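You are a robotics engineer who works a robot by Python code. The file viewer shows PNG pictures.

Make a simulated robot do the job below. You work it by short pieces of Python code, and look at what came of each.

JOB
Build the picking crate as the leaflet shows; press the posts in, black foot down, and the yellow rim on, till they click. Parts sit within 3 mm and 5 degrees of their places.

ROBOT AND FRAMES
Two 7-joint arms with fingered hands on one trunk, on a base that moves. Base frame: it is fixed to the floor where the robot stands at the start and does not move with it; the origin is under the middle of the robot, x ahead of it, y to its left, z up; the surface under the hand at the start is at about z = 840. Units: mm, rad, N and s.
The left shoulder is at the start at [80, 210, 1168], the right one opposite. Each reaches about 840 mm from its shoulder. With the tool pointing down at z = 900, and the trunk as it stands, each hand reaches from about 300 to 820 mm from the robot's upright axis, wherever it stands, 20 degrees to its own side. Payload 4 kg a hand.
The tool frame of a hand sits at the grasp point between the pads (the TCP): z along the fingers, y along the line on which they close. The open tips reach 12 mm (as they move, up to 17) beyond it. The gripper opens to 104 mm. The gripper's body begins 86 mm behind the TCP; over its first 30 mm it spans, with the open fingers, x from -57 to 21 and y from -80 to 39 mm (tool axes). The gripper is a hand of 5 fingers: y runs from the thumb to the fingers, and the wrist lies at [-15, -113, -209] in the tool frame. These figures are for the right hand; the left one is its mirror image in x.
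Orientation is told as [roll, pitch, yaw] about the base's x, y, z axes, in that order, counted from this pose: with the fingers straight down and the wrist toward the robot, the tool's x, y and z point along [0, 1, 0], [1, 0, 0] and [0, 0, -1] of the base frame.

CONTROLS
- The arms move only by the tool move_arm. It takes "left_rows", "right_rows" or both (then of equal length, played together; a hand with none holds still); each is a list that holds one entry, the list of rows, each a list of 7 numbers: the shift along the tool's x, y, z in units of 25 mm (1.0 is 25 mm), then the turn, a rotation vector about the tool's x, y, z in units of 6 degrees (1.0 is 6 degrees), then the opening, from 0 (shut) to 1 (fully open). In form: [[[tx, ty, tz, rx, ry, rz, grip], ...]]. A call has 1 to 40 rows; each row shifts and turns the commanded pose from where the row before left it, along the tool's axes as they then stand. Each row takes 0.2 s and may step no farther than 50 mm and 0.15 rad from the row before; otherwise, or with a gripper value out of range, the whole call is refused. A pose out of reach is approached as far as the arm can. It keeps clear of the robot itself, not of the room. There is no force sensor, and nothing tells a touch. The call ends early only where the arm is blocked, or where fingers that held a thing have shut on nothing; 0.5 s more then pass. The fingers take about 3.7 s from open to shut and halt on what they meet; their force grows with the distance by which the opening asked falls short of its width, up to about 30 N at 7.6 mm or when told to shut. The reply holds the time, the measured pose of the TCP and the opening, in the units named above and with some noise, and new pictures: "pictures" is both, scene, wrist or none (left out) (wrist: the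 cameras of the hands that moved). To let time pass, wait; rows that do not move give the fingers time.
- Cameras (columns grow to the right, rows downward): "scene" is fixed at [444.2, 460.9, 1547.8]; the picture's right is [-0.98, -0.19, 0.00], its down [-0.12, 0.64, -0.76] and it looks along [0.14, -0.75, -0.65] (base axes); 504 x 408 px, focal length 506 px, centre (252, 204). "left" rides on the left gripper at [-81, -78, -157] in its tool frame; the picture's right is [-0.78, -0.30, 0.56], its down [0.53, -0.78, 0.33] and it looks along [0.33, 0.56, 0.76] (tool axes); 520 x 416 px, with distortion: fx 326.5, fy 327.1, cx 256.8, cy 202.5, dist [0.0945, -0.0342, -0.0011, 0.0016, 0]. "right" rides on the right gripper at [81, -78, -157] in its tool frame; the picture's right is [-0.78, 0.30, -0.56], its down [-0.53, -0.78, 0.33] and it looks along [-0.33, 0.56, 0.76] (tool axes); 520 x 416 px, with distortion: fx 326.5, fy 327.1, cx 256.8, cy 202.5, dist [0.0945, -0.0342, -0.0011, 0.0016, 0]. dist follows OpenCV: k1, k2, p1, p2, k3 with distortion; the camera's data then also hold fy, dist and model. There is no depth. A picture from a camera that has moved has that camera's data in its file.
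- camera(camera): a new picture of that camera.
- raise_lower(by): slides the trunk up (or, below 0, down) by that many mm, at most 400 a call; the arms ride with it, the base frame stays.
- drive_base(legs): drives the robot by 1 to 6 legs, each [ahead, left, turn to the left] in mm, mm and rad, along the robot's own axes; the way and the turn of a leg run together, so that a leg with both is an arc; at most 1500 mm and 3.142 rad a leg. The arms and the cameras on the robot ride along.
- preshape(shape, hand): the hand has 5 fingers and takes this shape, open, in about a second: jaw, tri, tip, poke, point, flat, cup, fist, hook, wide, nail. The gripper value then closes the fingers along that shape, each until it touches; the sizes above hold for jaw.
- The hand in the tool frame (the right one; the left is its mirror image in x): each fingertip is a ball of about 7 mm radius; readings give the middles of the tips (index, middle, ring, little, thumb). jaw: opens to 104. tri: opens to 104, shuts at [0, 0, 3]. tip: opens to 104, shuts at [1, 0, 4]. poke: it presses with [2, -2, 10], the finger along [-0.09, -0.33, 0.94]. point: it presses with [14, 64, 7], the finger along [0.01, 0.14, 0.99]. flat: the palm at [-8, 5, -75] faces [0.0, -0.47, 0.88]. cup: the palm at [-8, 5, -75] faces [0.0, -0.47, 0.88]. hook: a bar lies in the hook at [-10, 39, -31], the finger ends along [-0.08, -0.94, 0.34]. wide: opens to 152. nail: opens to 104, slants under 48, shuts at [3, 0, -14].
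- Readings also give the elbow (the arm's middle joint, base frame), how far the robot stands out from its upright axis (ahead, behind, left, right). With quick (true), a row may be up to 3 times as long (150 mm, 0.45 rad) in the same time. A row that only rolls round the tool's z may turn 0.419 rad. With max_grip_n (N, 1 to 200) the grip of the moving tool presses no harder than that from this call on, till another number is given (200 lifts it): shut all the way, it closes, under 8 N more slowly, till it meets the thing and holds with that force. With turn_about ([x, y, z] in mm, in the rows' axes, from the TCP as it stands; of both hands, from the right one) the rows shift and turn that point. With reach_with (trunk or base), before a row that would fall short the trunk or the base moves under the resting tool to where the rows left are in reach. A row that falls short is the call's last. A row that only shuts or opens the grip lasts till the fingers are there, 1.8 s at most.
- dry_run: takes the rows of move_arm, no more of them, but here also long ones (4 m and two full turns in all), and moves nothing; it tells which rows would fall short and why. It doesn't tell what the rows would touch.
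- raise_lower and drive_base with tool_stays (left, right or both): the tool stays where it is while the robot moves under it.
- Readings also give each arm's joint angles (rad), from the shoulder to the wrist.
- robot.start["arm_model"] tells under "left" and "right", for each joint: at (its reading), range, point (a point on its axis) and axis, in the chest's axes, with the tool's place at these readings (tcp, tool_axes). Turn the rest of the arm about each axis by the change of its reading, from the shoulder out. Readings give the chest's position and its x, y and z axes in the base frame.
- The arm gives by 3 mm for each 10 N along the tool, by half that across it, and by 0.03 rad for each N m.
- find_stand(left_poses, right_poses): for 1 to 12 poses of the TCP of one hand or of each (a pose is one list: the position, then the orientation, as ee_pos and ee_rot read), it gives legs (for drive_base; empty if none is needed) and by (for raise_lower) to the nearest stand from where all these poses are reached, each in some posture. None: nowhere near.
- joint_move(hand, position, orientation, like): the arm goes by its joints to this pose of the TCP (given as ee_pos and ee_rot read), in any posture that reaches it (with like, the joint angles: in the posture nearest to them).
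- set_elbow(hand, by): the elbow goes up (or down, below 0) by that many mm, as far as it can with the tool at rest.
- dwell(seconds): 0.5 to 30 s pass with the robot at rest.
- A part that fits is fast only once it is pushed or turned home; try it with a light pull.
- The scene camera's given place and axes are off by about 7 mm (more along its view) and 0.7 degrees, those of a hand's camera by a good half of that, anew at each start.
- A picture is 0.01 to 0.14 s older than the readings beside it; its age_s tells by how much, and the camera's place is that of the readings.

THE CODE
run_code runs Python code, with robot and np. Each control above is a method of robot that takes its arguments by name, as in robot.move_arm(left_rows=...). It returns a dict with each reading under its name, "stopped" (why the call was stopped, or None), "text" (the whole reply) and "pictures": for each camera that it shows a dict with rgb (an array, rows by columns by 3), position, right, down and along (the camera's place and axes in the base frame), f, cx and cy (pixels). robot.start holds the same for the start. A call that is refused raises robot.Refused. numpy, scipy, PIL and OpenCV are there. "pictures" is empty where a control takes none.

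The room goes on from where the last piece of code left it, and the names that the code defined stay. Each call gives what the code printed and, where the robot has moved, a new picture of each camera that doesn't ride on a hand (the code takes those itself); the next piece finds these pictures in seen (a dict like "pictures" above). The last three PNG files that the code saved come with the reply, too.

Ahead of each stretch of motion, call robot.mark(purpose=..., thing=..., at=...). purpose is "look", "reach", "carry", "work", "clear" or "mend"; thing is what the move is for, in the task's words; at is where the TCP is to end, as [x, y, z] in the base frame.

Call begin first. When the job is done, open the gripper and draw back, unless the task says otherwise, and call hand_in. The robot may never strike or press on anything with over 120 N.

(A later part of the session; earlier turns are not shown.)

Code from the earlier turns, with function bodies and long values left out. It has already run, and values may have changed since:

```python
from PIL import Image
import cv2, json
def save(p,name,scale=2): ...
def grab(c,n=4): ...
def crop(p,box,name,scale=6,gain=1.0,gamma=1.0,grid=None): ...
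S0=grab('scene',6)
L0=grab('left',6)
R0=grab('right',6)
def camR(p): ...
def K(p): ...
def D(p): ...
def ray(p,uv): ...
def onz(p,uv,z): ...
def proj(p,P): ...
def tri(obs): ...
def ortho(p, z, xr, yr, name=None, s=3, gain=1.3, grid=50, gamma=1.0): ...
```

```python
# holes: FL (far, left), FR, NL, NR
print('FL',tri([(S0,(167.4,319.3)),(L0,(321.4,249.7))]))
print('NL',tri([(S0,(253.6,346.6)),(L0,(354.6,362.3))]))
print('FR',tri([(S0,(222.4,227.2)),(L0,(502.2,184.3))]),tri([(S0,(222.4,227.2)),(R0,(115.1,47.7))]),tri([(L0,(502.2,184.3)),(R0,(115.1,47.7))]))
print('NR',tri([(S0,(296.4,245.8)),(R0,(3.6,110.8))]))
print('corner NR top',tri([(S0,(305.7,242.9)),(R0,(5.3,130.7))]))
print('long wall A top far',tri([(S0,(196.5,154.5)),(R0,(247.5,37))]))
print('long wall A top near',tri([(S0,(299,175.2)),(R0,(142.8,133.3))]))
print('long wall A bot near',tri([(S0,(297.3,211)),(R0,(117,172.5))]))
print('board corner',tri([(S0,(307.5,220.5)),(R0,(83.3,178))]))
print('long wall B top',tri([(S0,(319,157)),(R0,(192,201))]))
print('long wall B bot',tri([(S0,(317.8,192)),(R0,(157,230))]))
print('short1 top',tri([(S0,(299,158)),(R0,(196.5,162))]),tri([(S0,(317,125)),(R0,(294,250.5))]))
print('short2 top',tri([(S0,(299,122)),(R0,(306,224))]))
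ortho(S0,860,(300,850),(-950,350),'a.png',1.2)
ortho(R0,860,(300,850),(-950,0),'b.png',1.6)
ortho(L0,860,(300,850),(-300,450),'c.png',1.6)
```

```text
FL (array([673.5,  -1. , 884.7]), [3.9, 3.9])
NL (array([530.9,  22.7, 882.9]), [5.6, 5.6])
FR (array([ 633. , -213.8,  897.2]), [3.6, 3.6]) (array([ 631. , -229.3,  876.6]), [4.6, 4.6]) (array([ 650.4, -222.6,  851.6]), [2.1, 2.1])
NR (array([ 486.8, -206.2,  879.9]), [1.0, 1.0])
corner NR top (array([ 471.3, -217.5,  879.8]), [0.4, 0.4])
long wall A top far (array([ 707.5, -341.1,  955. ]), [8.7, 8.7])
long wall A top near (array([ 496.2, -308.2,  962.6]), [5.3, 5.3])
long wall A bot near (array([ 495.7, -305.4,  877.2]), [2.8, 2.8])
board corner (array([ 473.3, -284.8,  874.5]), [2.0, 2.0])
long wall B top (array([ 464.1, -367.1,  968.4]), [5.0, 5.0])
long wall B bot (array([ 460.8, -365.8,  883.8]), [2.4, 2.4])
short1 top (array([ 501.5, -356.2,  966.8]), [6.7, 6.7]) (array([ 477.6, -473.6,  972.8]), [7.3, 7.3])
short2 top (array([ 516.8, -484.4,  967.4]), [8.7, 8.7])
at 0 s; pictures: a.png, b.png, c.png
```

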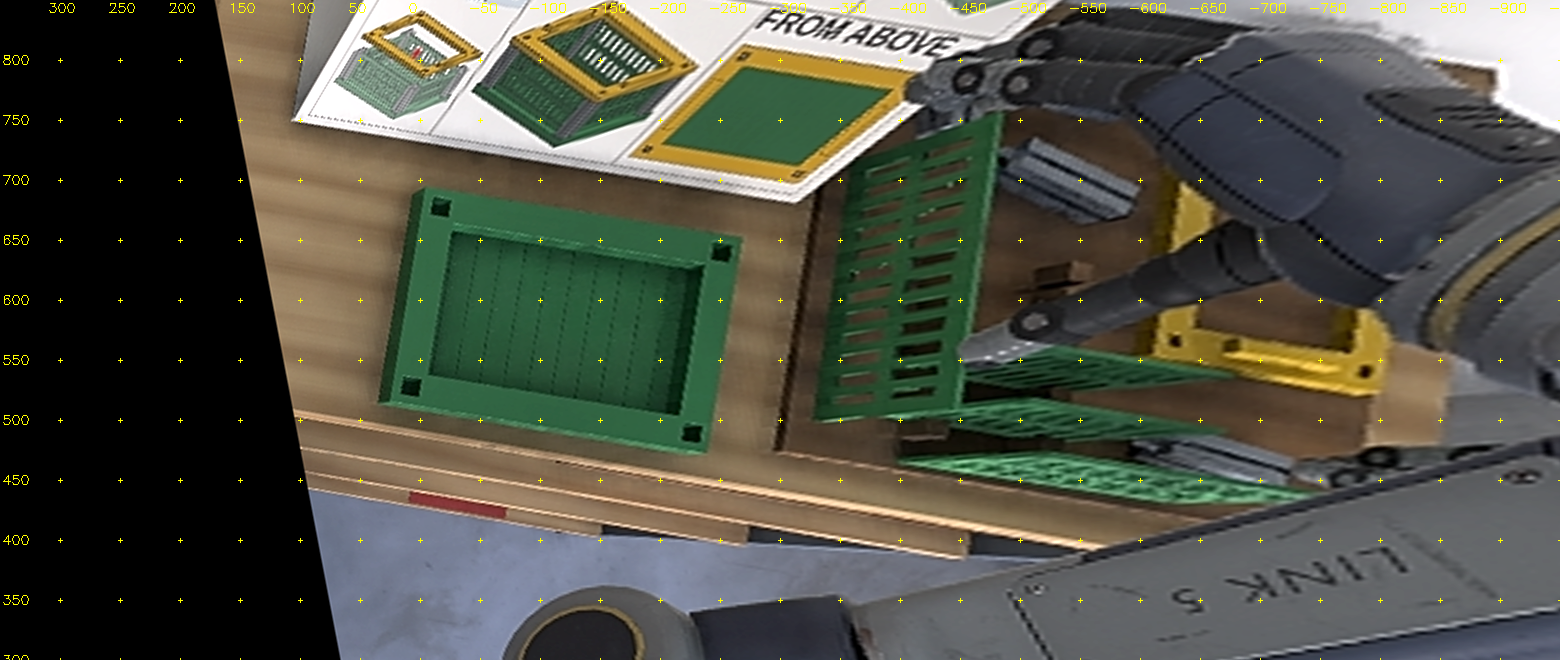

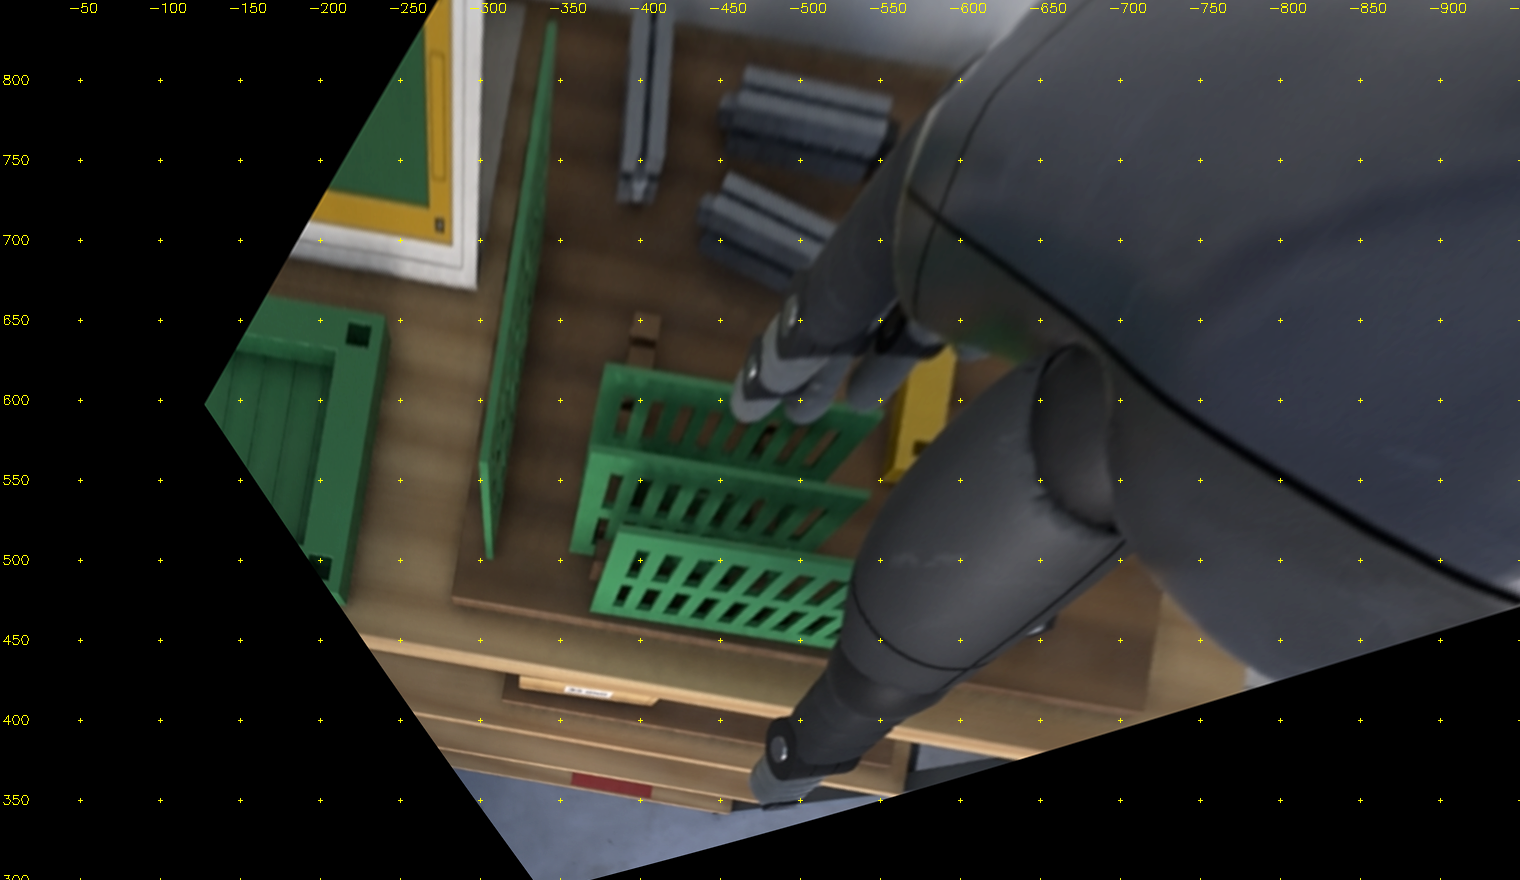

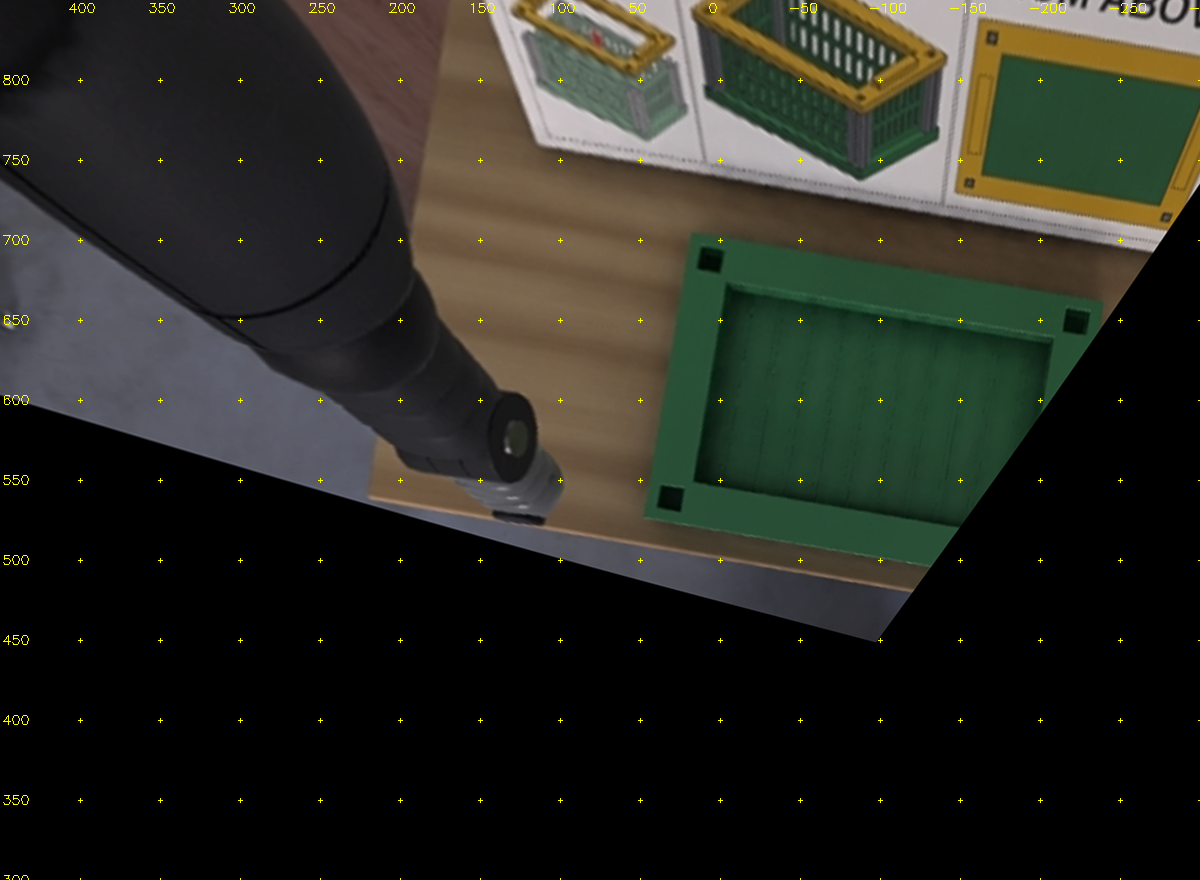

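```python
import time, os
print(os.cpu_count())
r=robot.camera(camera='right'); print(r.keys())
ps=[robot.camera(camera='right')['pictures']['right'] for i in range(8)]
np.set_printoptions(precision=4)
for q in ps: print(q['position'],q['along'],q['age_s'])
print(np.std([q['rgb'].astype(float) for q in ps],0).mean())
np.set_printoptions(precision=1)
# wall foot on the floor
print(onz(L0,(0,93),0),onz(L0,(100,143),0))
print(robot.dry_run(right_rows=[[[0,1,0,0,0,0,1]]]))
```

```text
2
dict_keys(['stopped', 'text', 'taken', 'pictures'])
[ 328.4 -318.6 1195.7] [ 0.5543 -0.3335 -0.7626] 0.013
[ 328.4 -318.6 1195.7] [ 0.5543 -0.3335 -0.7626] 0.013
[ 328.4 -318.6 1195.7] [ 0.5543 -0.3335 -0.7626] 0.013
[ 328.4 -318.6 1195.7] [ 0.5543 -0.3335 -0.7626] 0.013
[ 328.4 -318.6 1195.7] [ 0.5543 -0.3335 -0.7626] 0.013
[ 328.4 -318.6 1195.7] [ 0.5543 -0.3335 -0.7626] 0.013
[ 328.4 -318.6 1195.7] [ 0.5543 -0.3335 -0.7626] 0.013
[ 328.4 -318.6 1195.7] [ 0.5543 -0.3335 -0.7626] 0.013
3.968018238586554
[6198.8 4029.9    0. ] [2983.7 1682.8    0. ]
{'stopped': None, 'text': 'every row is in reach\nright fingertips at the last pose, as now bent (base frame): [[488.0, -393.0, 1036.0], [489.0, -410.0, 1035.0], [489.0, -427.0, 1039.0], [487.0, -442.0, 1058.0], [371.0, -399.0, 1037.0]]', 'every row is in reach': '', 'right fingertips at the last pose, as now bent (base frame)': [[488.0, -393.0, 1036.0], [489.0, -410.0, 1035.0], [489.0, -427.0, 1039.0], [487.0, -442.0, 1058.0], [371.0, -399.0, 1037.0]], 'pictures': {}}
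at 0 s; pictures: scene
```

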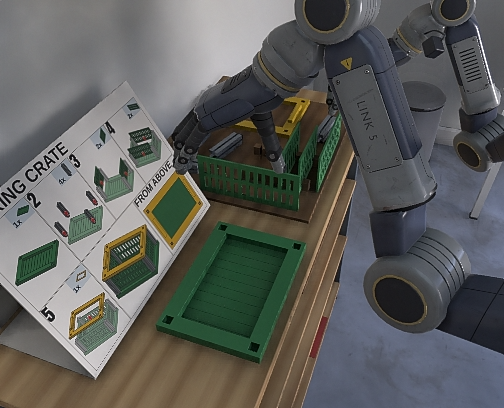

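```python
from scipy.spatial.transform import Rotation as Rot, Slerp
from scipy.optimize import least_squares
R00=np.array([[0,1,0],[1,0,0],[0,0,-1.]]).T
def rpy2R(r): return Rot.from_euler('xyz',r).as_matrix()@R00
def R2rpy(R): return Rot.from_matrix(R@R00.T).as_euler('xyz')
def rv(v): return Rot.from_rotvec(v).as_matrix()
def Rz(d): return rv([0,0,np.radians(d)])
def Rx(d): return rv([np.radians(d),0,0])
def Ry(d): return rv([0,np.radians(d),0])
AM=robot.start['arm_model']
def rod(a,t):
    Kk=np.array([[0,-a[2],a[1]],[a[2],0,-a[0]],[-a[1],a[0],0]]); return np.eye(3)+np.sin(t)*Kk+(1-np.cos(t))*Kk@Kk
_AM={h:dict(at=np.array(AM[h]['at']),pt=np.array(AM[h]['point']),ax=np.array([np.array(a)/np.linalg.norm(a) for a in AM[h]['axis']]),tcp=np.array(AM[h]['tcp']),R=np.array(AM[h]['tool_axes']).T,rng=np.array(AM[h]['range'])) for h in AM}
def fk(h,q,cp,cR):
    m=_AM[h]; R=cR.copy(); t=np.array(cp,float); pts=[];axs=[]
    for i in range(7):
        pts.append(R@m['pt'][i]+t); axs.append(R@m['ax'][i])
        Ri=rod(m['ax'][i],q[i]-m['at'][i]); t=t+R@(m['pt'][i]-Ri@m['pt'][i]); R=R@Ri
    return R@m['tcp']+t,R@m['R'],np.array(pts),np.array(axs)
def ik(h,P,R,cp,cR,q0,w=3.0):
    m=_AM[h]; mid=m['rng'].mean(1); half=(m['rng'][:,1]-m['rng'][:,0])/2
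    def f(q):
        p,r,_,_=fk(h,q,cp,cR)
        return np.r_[p-P,200*Rot.from_matrix(R.T@r).as_rotvec(),w*((q-mid)/half)**4,0.2*(q-q0)]
    s=least_squares(f,np.clip(q0,m['rng'][:,0]+1e-3,m['rng'][:,1]-1e-3),bounds=(m['rng'][:,0],m['rng'][:,1]),max_nfev=60)
    return s.x,np.linalg.norm(s.fun[:6]),np.min(half-np.abs(s.x-mid))
st=robot.start
for h in ['left','right']:
    p,R,pts,_=fk(h,st[h+'_joint angles'],st['chest position'],np.array(st['chest axes']).T); print(p,st[h+'_ee_pos'],R2rpy(R)*57.3); print(pts)
print('leaflet corner bl',tri([(S0,(96,379)),(L0,(253,244.5))]))
print('leaflet 2',tri([(S0,(33,199)),(L0,(213.5,82))]))
print('leaflet 3',tri([(S0,(75,161)),(L0,(279,31))]))
print('leaflet br',tri([(S0,(210,205)),(R0,(180,76.5))]))
print('board far edge',onz(R0,(242,30),848),onz(R0,(348,142),848), 'table far edge', onz(S0,(0,335),840),onz(S0,(20,308),840))
```

```text
[ 571.9  -40.4 1161.2] [575.7, -42.2, 1159.3] [ 0.  0. -0.]
[[  80.2  209.9 1238.7]
 [  80.2  209.9 1168.7]
 [ 158.7  167.4 1157.5]
 [ 340.7   71.2 1111.3]
 [ 368.2   45.1 1201.7]
 [ 458.6  -25.5 1370.5]
 [ 500.7  -25.5 1314.5]]
[ 404.  -398.2 1041.3] [405.7, -400.0, 1037.9] [ 0.  -0.1 -0. ]
[[  80.2 -210.1 1238.7]
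 [  80.2 -210.1 1168.7]
 [ 108.4 -277.4 1116.1]
 [ 161.9 -428.4  978.8]
 [ 195.9 -412.6 1069.4]
 [ 290.2 -413.2 1250.4]
 [ 332.3 -413.2 1194.5]]
leaflet corner bl (array([750.1, 108.9, 867. ]), [4.4, 4.4])
leaflet 2 (array([ 854.1,  -24.2, 1084.6]), [0.8, 0.8])
leaflet 3 (array([ 835.2, -118.9, 1087.6]), [0.2, 0.2])
leaflet br (array([ 673.8, -299.7,  864.8]), [6.3, 6.3])
board far edge [ 859.1 -331.9  848. ] [ 821.8 -603.9  848. ] table far edge [946.6  51.3 840. ] [943.5  -5.7 840. ]
at 0 s; pictures: none, as the robot has not moved
```

```python
PSI=-9.5
def Rt(yaw,tilt=0,pitch=0): return Rz(yaw)@Rx(tilt)@Ry(pitch)@R00
job={'P2':((765,-480,865),Rt(-10,-25)),'P3':((700,-465,865),Rt(-28,-25)),'P1':((750,-400,865),Rt(86,-25)),'P4':((465,-650,865),Rt(-10,20)),'P4b':((465,-650,865),Rt(170,-25)),
'FL_A':((686,6,940),Rt(PSI,65)),'FL_B':((686,6,940),Rt(PSI-90,65)),'NL_A':((538,31,940),Rt(PSI,65)),'FR_A':((648,-222,940),Rt(PSI,65)),'FR_B':((648,-222,940),Rt(PSI-90,65)),
'NR_A':((498,-198,940),Rt(PSI,65)),'NR_B':((498,-198,940),Rt(PSI-90,65)),'NR_C':((498,-198,940),Rt(PSI+90,-70)),'NR_D':((498,-198,940),Rt(PSI,-70)),'NL_C':((538,31,940),Rt(PSI+90,-70)),
'sw1':((495,-430,930),Rt(PSI)),'sw1up':((495,-430,1050),Rt(PSI)),'swL':((612,18,1040),Rt(PSI+90)),'swR':((573,-210,1040),Rt(PSI+90)),'lwA':((610,-325,930),Rt(PSI+90)),'lwF':((667,-108,1040),Rt(PSI)),
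'lwB':((448,-480,930),Rt(PSI)),'lwN':((518,-84,1040),Rt(PSI)),'rim':((683,-598,860),Rt(PSI+90)),'rimP':((667,-108,970),Rt(PSI))}
q0=np.array(st['right_joint angles'])
rng_=np.random.default_rng(0)
def best_ik(h,P,R,cp,cR,n=4,q0=None):
    m=_AM[h]; best=None
    for i in range(n):
        qi=q0 if (i==0 and q0 is not None) else np.array([rng_.uniform(-.5,1),rng_.uniform(.5,1.5),rng_.uniform(-1.5,1.5),1.2,rng_.uniform(-2,2),rng_.uniform(-1.8,1.8),rng_.uniform(-2,2)])
        q,e,mg=ik(h,np.array(P,float),R,cp,cR,qi)
        sc=mg-e*0.05
        if best is None or sc>best[0]: best=(sc,q,e,mg)
    return best[1:]
t=time.time()
for stand in [(40,-170,60),(60,-200,120)]:
    cp=np.array([stand[0]+3,stand[1]-2,1168.6+stand[2]]);cR=Rz(PSI)
    print(stand)
    for k,(P,R) in job.items():
        q,e,mg=ik('right',np.array(P,float),R,cp,cR,q0)
        _,_,pts,_=fk('right',q,cp,cR)
        print('  ',k,np.round(q,1),round(e,1),round(mg,2),'elbow',pts[3].round(),'d',np.linalg.norm(pts[5]-pts[1]).round())
print(time.time()-t)
```

```text
(40, -170, 60)
   P2 [-0.2  1.3 -0.8  0.   0.2 -0.8  0.4] 4.7 0.0 elbow [ 367. -408. 1129.] d 599.0
   P3 [-0.1  1.1 -1.   0.4  0.1 -1.2  0.8] 0.0 0.4 elbow [ 350. -434. 1095.] d 577.0
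   P1 [ 0.   1.3 -0.2  0.   1.  -1.1 -2.1] 13.1 0.0 elbow [ 359. -449. 1122.] d 599.0
   P4 [ 1.1  0.6 -0.6  1.3  0.9 -1.4 -0.4] 0.0 0.64 elbow [ 112. -537.  968.] d 447.0
   P4b [ 0.8  1.3 -1.5  0.8  1.6 -1.9 -3. ] 77.8 0.0 elbow [ 221. -641. 1136.] d 535.0
   FL_A [-0.5  0.9 -0.5  0.7  0.8 -0.3  0.8] 0.0 0.65 elbow [ 294. -338. 1019.] d 551.0
   FL_B [-1.1  1.2  0.4  0.1 -1.6 -1.3  3. ] 84.6 0.0 elbow [ 252. -169. 1114.] d 597.0
   NL_A [-0.6  0.4 -0.4  1.3  0.  -0.5  1.5] 0.0 1.25 elbow [ 189. -354.  950.] d 450.0
   FR_A [ 0.2  0.6 -0.6  1.2  1.2 -0.7  0.4] 0.0 1.17 elbow [ 213. -456.  965.] d 471.0
   FR_B [ 1.9 -1.1 -1.7  0.8 -2.5 -1.1  3. ] 3.0 0.0 elbow [ 185. -144. 1089.] d 539.0
   NR_A [ 0.6  0.  -0.8  1.8  0.9 -0.8  0.4] 0.0 0.78 elbow [  66. -393.  929.] d 344.0
   NR_B [ 1.4 -0.7 -1.9  1.2 -1.9 -1.4  2.8] 0.1 0.19 elbow [  59. -196. 1001.] d 465.0
   NR_C [ 0.1 -0.1 -0.7  1.9  0.1 -0.5 -1.6] 0.0 0.64 elbow [  25. -387.  934.] d 310.0
   NR_D [-0.8  1.4 -2.2  0.6  1.  -2.   1. ] 0.1 0.03 elbow [ 338. -236. 1179.] d 559.0
   NL_C [-0.5  0.7 -1.1  1.2 -0.6 -0.9 -0.1] 0.0 1.14 elbow [ 268. -342.  996.] d 467.0
   sw1 [ 1.   0.9 -1.5  1.9  0.5 -1.4  0.8] 0.0 0.61 elbow [ 165. -614. 1046.] d 311.0
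   sw1up [ 0.9  1.5 -1.4  2.   1.  -1.4  1.1] 0.0 0.6 elbow [ 204. -666. 1219.] d 300.0
   swL [-0.7  1.6 -0.4  0.1  0.9 -1.2 -1. ] 1.3 0.03 elbow [ 352. -253. 1212.] d 598.0
   swR [ 0.2  1.4 -1.1  1.1  1.6 -1.4 -0.7] 0.0 0.63 elbow [ 351. -510. 1158.] d 489.0
   lwA [ 0.3  1.2 -1.2  0.8  1.7 -1.3 -1.2] 0.0 0.67 elbow [ 323. -538. 1121.] d 531.0
   lwF [-0.4  1.5 -1.2  0.7  0.7 -1.4  1.1] 0.0 0.62 elbow [ 380. -345. 1200.] d 549.0
   lwB [ 1.3  0.8 -1.5  2.   0.5 -1.4  0.5] 0.0 0.52 elbow [  90. -598. 1012.] d 278.0
   lwN [-0.3  1.7 -1.6  1.3  1.  -1.6  1.6] 0.0 0.44 elbow [ 383. -380. 1260.] d 445.0
   rim [ 0.3  1.3  0.4  0.   0.2 -1.4 -2. ] 61.9 0.0 elbow [ 340. -517. 1135.] d 599.0
   rimP [-0.4  1.3 -1.2  0.7  0.6 -1.3  1.1] 0.0 0.66 elbow [ 372. -343. 1155.] d 551.0
(60, -200, 120)
   P2 [-0.2  1.2 -0.9  0.   0.1 -0.7  0.6] 6.0 0.0 elbow [ 376. -424. 1160.] d 599.0
   P3 [-0.1  1.  -0.9  0.4  0.  -1.2  0.9] 0.1 0.34 elbow [ 358. -442. 1130.] d 582.0
   P1 [-0.   1.2 -0.2  0.   1.  -1.  -2.2] 10.4 0.0 elbow [ 369. -465. 1153.] d 599.0
   P4 [ 1.   0.4 -0.4  1.4  0.8 -1.3 -0.5] 0.0 0.68 elbow [ 131. -504. 1002.] d 442.0
   P4b [ 0.8  1.2 -1.6  0.8  1.6 -1.8 -3. ] 71.0 0.0 elbow [ 235. -665. 1173.] d 530.0
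   FL_A [-0.6  0.9 -0.4  0.5  1.3 -0.1  0.3] 0.0 0.44 elbow [ 304. -341. 1078.] d 574.0
   FL_B [-1.1  1.2  0.5  0.1 -1.6 -1.2  3. ] 108.0 0.0 elbow [ 255. -198. 1153.] d 595.0
   NL_A [-0.8  0.4 -0.2  1.1 -0.2 -0.3  1.7] 0.0 1.08 elbow [ 191. -365. 1006.] d 485.0
   FR_A [ 0.1  0.4 -0.5  1.1  1.2 -0.6  0.2] 0.0 1.1 elbow [ 210. -461. 1011.] d 485.0
   FR_B [ 1.9 -0.9 -2.   0.7 -2.1 -1.2  3. ] 16.7 0.0 elbow [ 192. -205. 1098.] d 550.0
   NR_A [ 0.6 -0.1 -0.8  1.7  0.9 -0.7  0.2] 0.0 0.9 elbow [  55. -394.  994.] d 374.0
   NR_B [ 1.5 -0.6 -2.2  1.  -1.7 -1.6  3. ] 1.4 0.0 elbow [ 102. -256. 1037.] d 506.0
   NR_C [-0.1 -0.2 -0.6  1.8 -0.2 -0.3 -1.3] 0.0 0.81 elbow [  31. -429.  998.] d 352.0
   NR_D [-1.2  1.   0.7  0.2 -1.8 -1.8  0.7] 0.4 0.17 elbow [ 225. -201. 1123.] d 593.0
   NL_C [-0.7  0.7 -1.1  1.  -0.7 -0.8  0.2] 0.0 0.96 elbow [ 280. -344. 1057.] d 508.0
   sw1 [ 0.7  0.2 -1.   1.9 -0.  -1.4  0.3] 0.0 0.61 elbow [ 121. -466.  993.] d 314.0
   sw1up [ 0.9  1.4 -1.6  2.   0.8 -1.3  1.2] 0.0 0.52 elbow [ 234. -688. 1250.] d 278.0
   swL [-0.7  1.5 -0.4  0.1  0.9 -1.1 -0.9] 1.1 0.04 elbow [ 361. -270. 1241.] d 598.0
   swR [ 0.2  1.3 -1.2  1.2  1.6 -1.2 -0.7] 0.0 0.77 elbow [ 364. -536. 1191.] d 476.0
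   lwA [ 0.3  1.1 -1.2  0.9  1.5 -1.2 -1.2] 0.0 0.76 elbow [ 328. -554. 1139.] d 524.0
   lwF [-0.4  1.4 -1.3  0.7  0.6 -1.3  1.2] 0.0 0.67 elbow [ 392. -357. 1227.] d 550.0
   lwB [ 0.7 -0.  -0.6  2.   0.  -1.4 -0.1] 0.0 0.52 elbow [  81. -411.  990.] d 279.0
   lwN [-0.4  1.5 -1.6  1.3  0.9 -1.6  1.7] 0.1 0.43 elbow [ 402. -380. 1269.] d 455.0
   rim [ 0.3  1.2  0.3  0.   0.4 -1.3 -2. ] 53.3 0.0 elbow [ 352. -537. 1166.] d 599.0
   rimP [-0.5  1.2 -1.1  0.6  0.4 -1.2  1.2] 0.0 0.59 elbow [ 374. -346. 1178.] d 559.0
3.7540533542633057
at 0 s; pictures: none, as the robot has not moved
```

```python
def pose6(P,R): return [float(v) for v in np.r_[P,R2rpy(R)]]
for ks in [['P2'],['P1'],['P1','P2','P3','P4','FL_A','NL_A','FR_A','NR_C']]:
    r=robot.find_stand(right_poses=[pose6(*job[k]) for k in ks]); print(ks,r['text'])
for x in [850,900,950,1000,1050]:
    r=robot.find_stand(right_poses=[pose6((x,-300,1000),Rt(PSI))],left_poses=[pose6((x+70,115,1000),Rt(PSI))]); print(x,r['text'])
```

```text
['P2'] legs: [[150.0, -75.0, 0.0]]
by: 0.0
['P1'] legs: [[150.0, -150.0, 0.0]]
by: 0.0
['P1', 'P2', 'P3', 'P4', 'FL_A', 'NL_A', 'FR_A', 'NR_C'] legs: [[150.0, -225.0, 0.0]]
by: 0.0
850 legs: [[225.0, 75.0, 0.0], [0.0, 0.0, -0.262]]
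by: 0.0
900 legs: [[225.0, 75.0, 0.0], [0.0, 0.0, -0.262]]
by: 0.0
950 legs: None
by: None
1000 legs: None
by: None
1050 legs: None
by: None
at 0 s; pictures: scene
```

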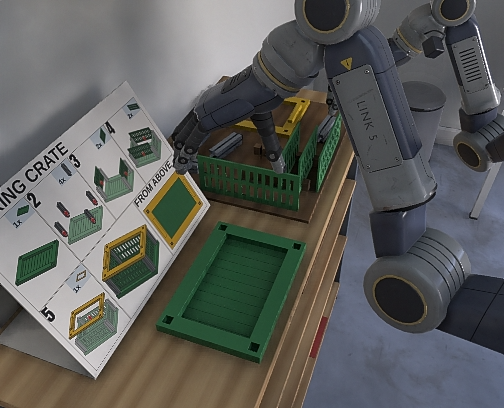

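```python
ST=dict(robot.start)
VIEWS={'S0':S0,'L0':L0,'R0':R0}
def upd(r):
    for k,v in r.items():
        if k not in('pictures','text'): ST[k]=v
    if r.get('stopped'): print('STOPPED:',r['stopped'])
    return r
def tcp(h): return np.array(ST[h+'_ee_pos'],float),rpy2R(ST[h+'_ee_rot'])
def snap(c,name,n=5):
    p=grab(c,n); p['cam']=c; p['st']={k:v for k,v in ST.items() if k not in('pictures','arm_model')}; VIEWS[name]=p; return p
for k,c in [('S0','scene'),('L0','left'),('R0','right')]: VIEWS[k]['cam']=c; VIEWS[k]['st']={a:v for a,v in ST.items() if a not in('pictures','arm_model')}
d=Rz(-PSI/2)@np.array([80,-200,0.])
robot.mark(purpose='reach',thing='posts',at=[414,-661,1038])
r=upd(robot.drive_base(legs=[[float(d[0]),float(d[1]),float(np.radians(PSI))]])); print(r['text'])
S1=snap('scene','S1');L1=snap('left','L1');R1=snap('right','R1')
crop(L1,(0,0,520,416),'a.png',2.5,1.4);crop(R1,(0,0,520,416),'b.png',2.5,1.4)
```

```text
time_s: 2.3
left_ee_pos: [639.2, -336.4, 1158.9]
left_ee_rot: [0.001, 0.004, -0.167]
left_finger_gap: 103.6
left_shape: jaw
left_fingertips: [[-6.6, 57.5, 3.3], [11.7, 59.5, 4.3], [28.4, 59.5, -0.3], [42.8, 57.2, -19.0], [0.4, -59.1, 2.4]]
left_joint angles: [-0.496, 1.445, -0.106, 1.11, -0.229, -1.977, 0.386]
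left_elbow: [426.8, -183.8, 1110.8]
right_ee_pos: [413.9, -660.4, 1037.8]
right_ee_rot: [0.0, 0.002, -0.169]
right_finger_gap: 103.6
right_shape: jaw
right_fingertips: [[5.9, 58.4, 2.7], [-11.6, 59.1, 3.2], [-28.2, 59.9, 0.3], [-43.2, 57.0, -18.5], [-0.1, -58.8, 1.8]]
right_joint angles: [1.173, 0.946, -0.475, 1.951, 0.937, -2.016, -0.003]
right_elbow: [165.5, -646.9, 979.1]
trunk travel left (down, up): [-543.0, 297.0]
robot x, y, heading: [85.4, -199.7, -0.168]
stands out: [650.0, 270.0, 296.0, 502.0]
chest position: [82.8, -201.1, 1167.5]
chest axes: [[0.9859, -0.1671, -0.0026], [0.1671, 0.9859, 0.0016], [0.0023, -0.002, 1.0]]
at 2 s; pictures: scene, a.png, b.png
```

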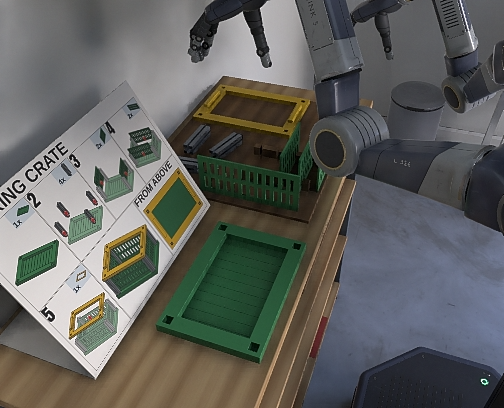

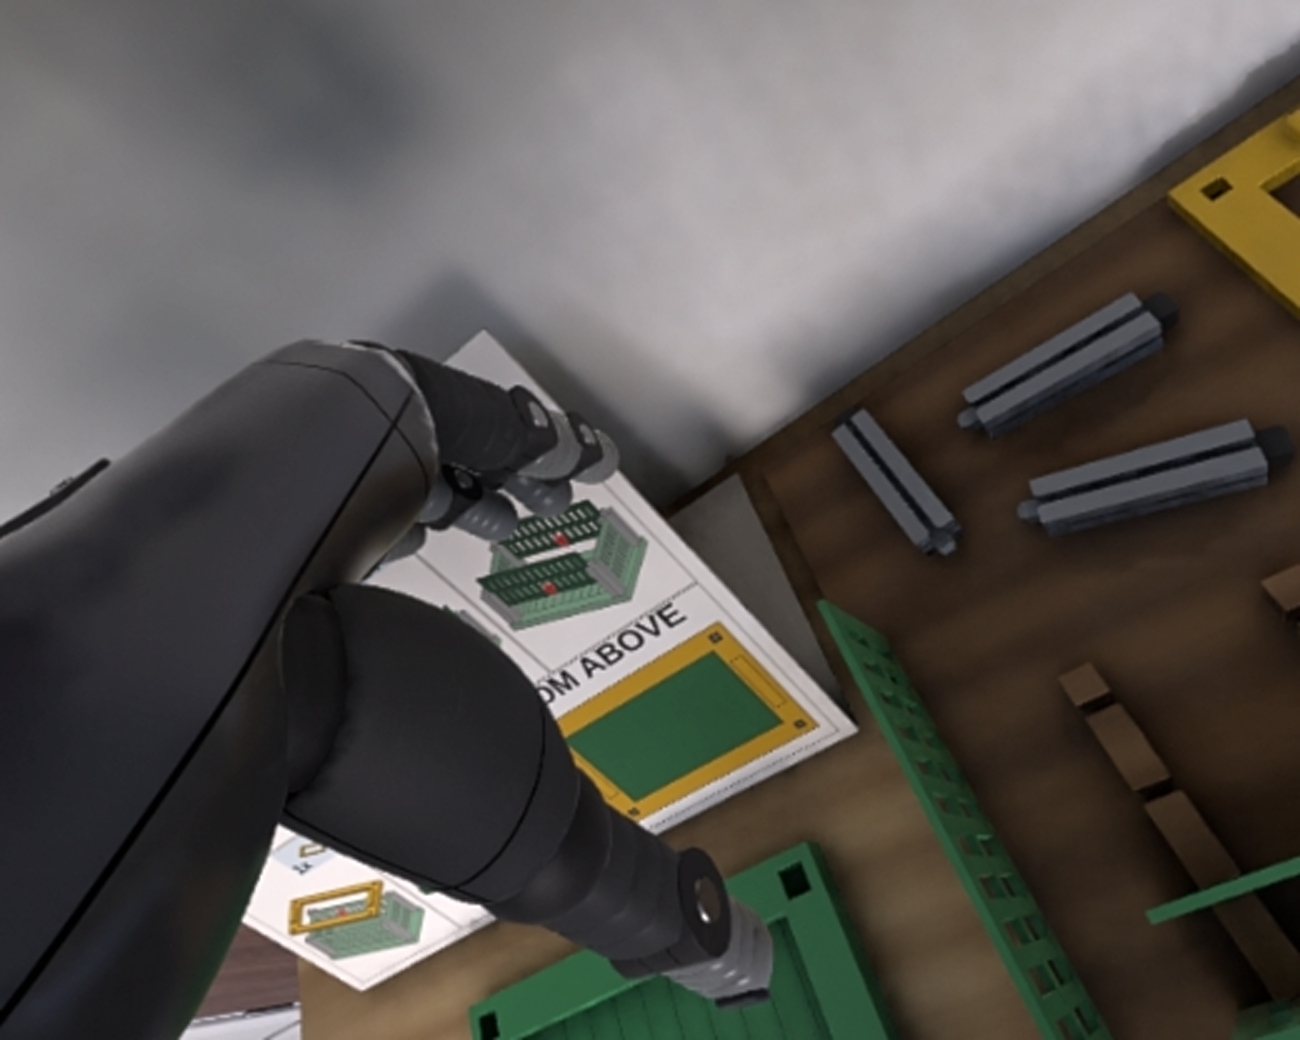

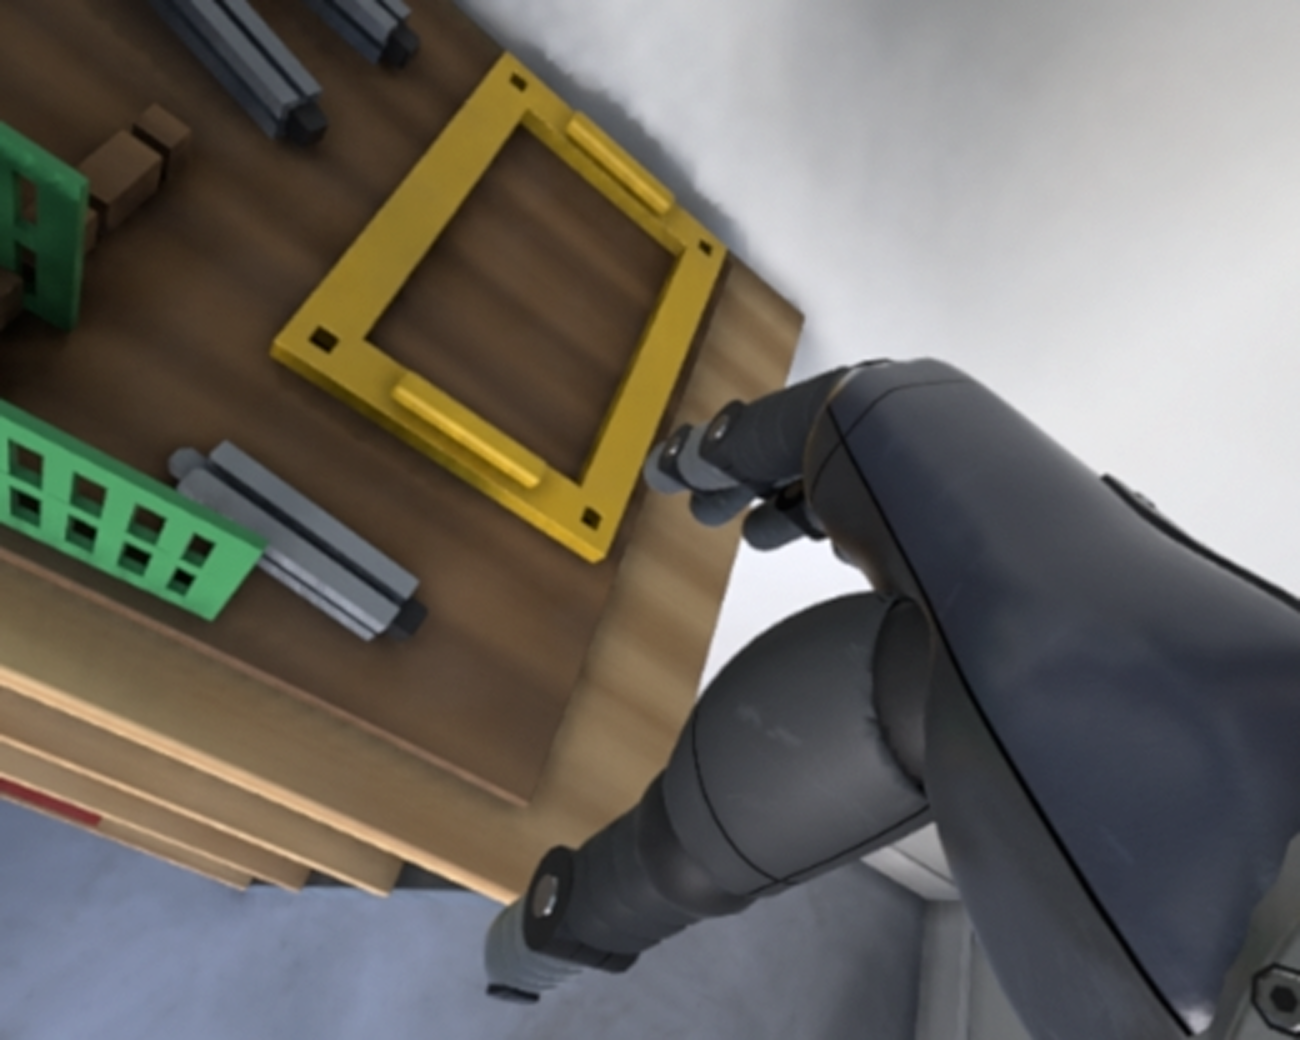

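```python
crop(L1,(320,30,520,240),'a.png',6,2.2,grid=10)
crop(R1,(40,0,300,270),'b.png',5,1.6,grid=10)
crop(S1,(160,70,340,230),'c.png',7,1.6,grid=10)
```

```text
at 2 s; pictures: a.png, b.png, c.png
```

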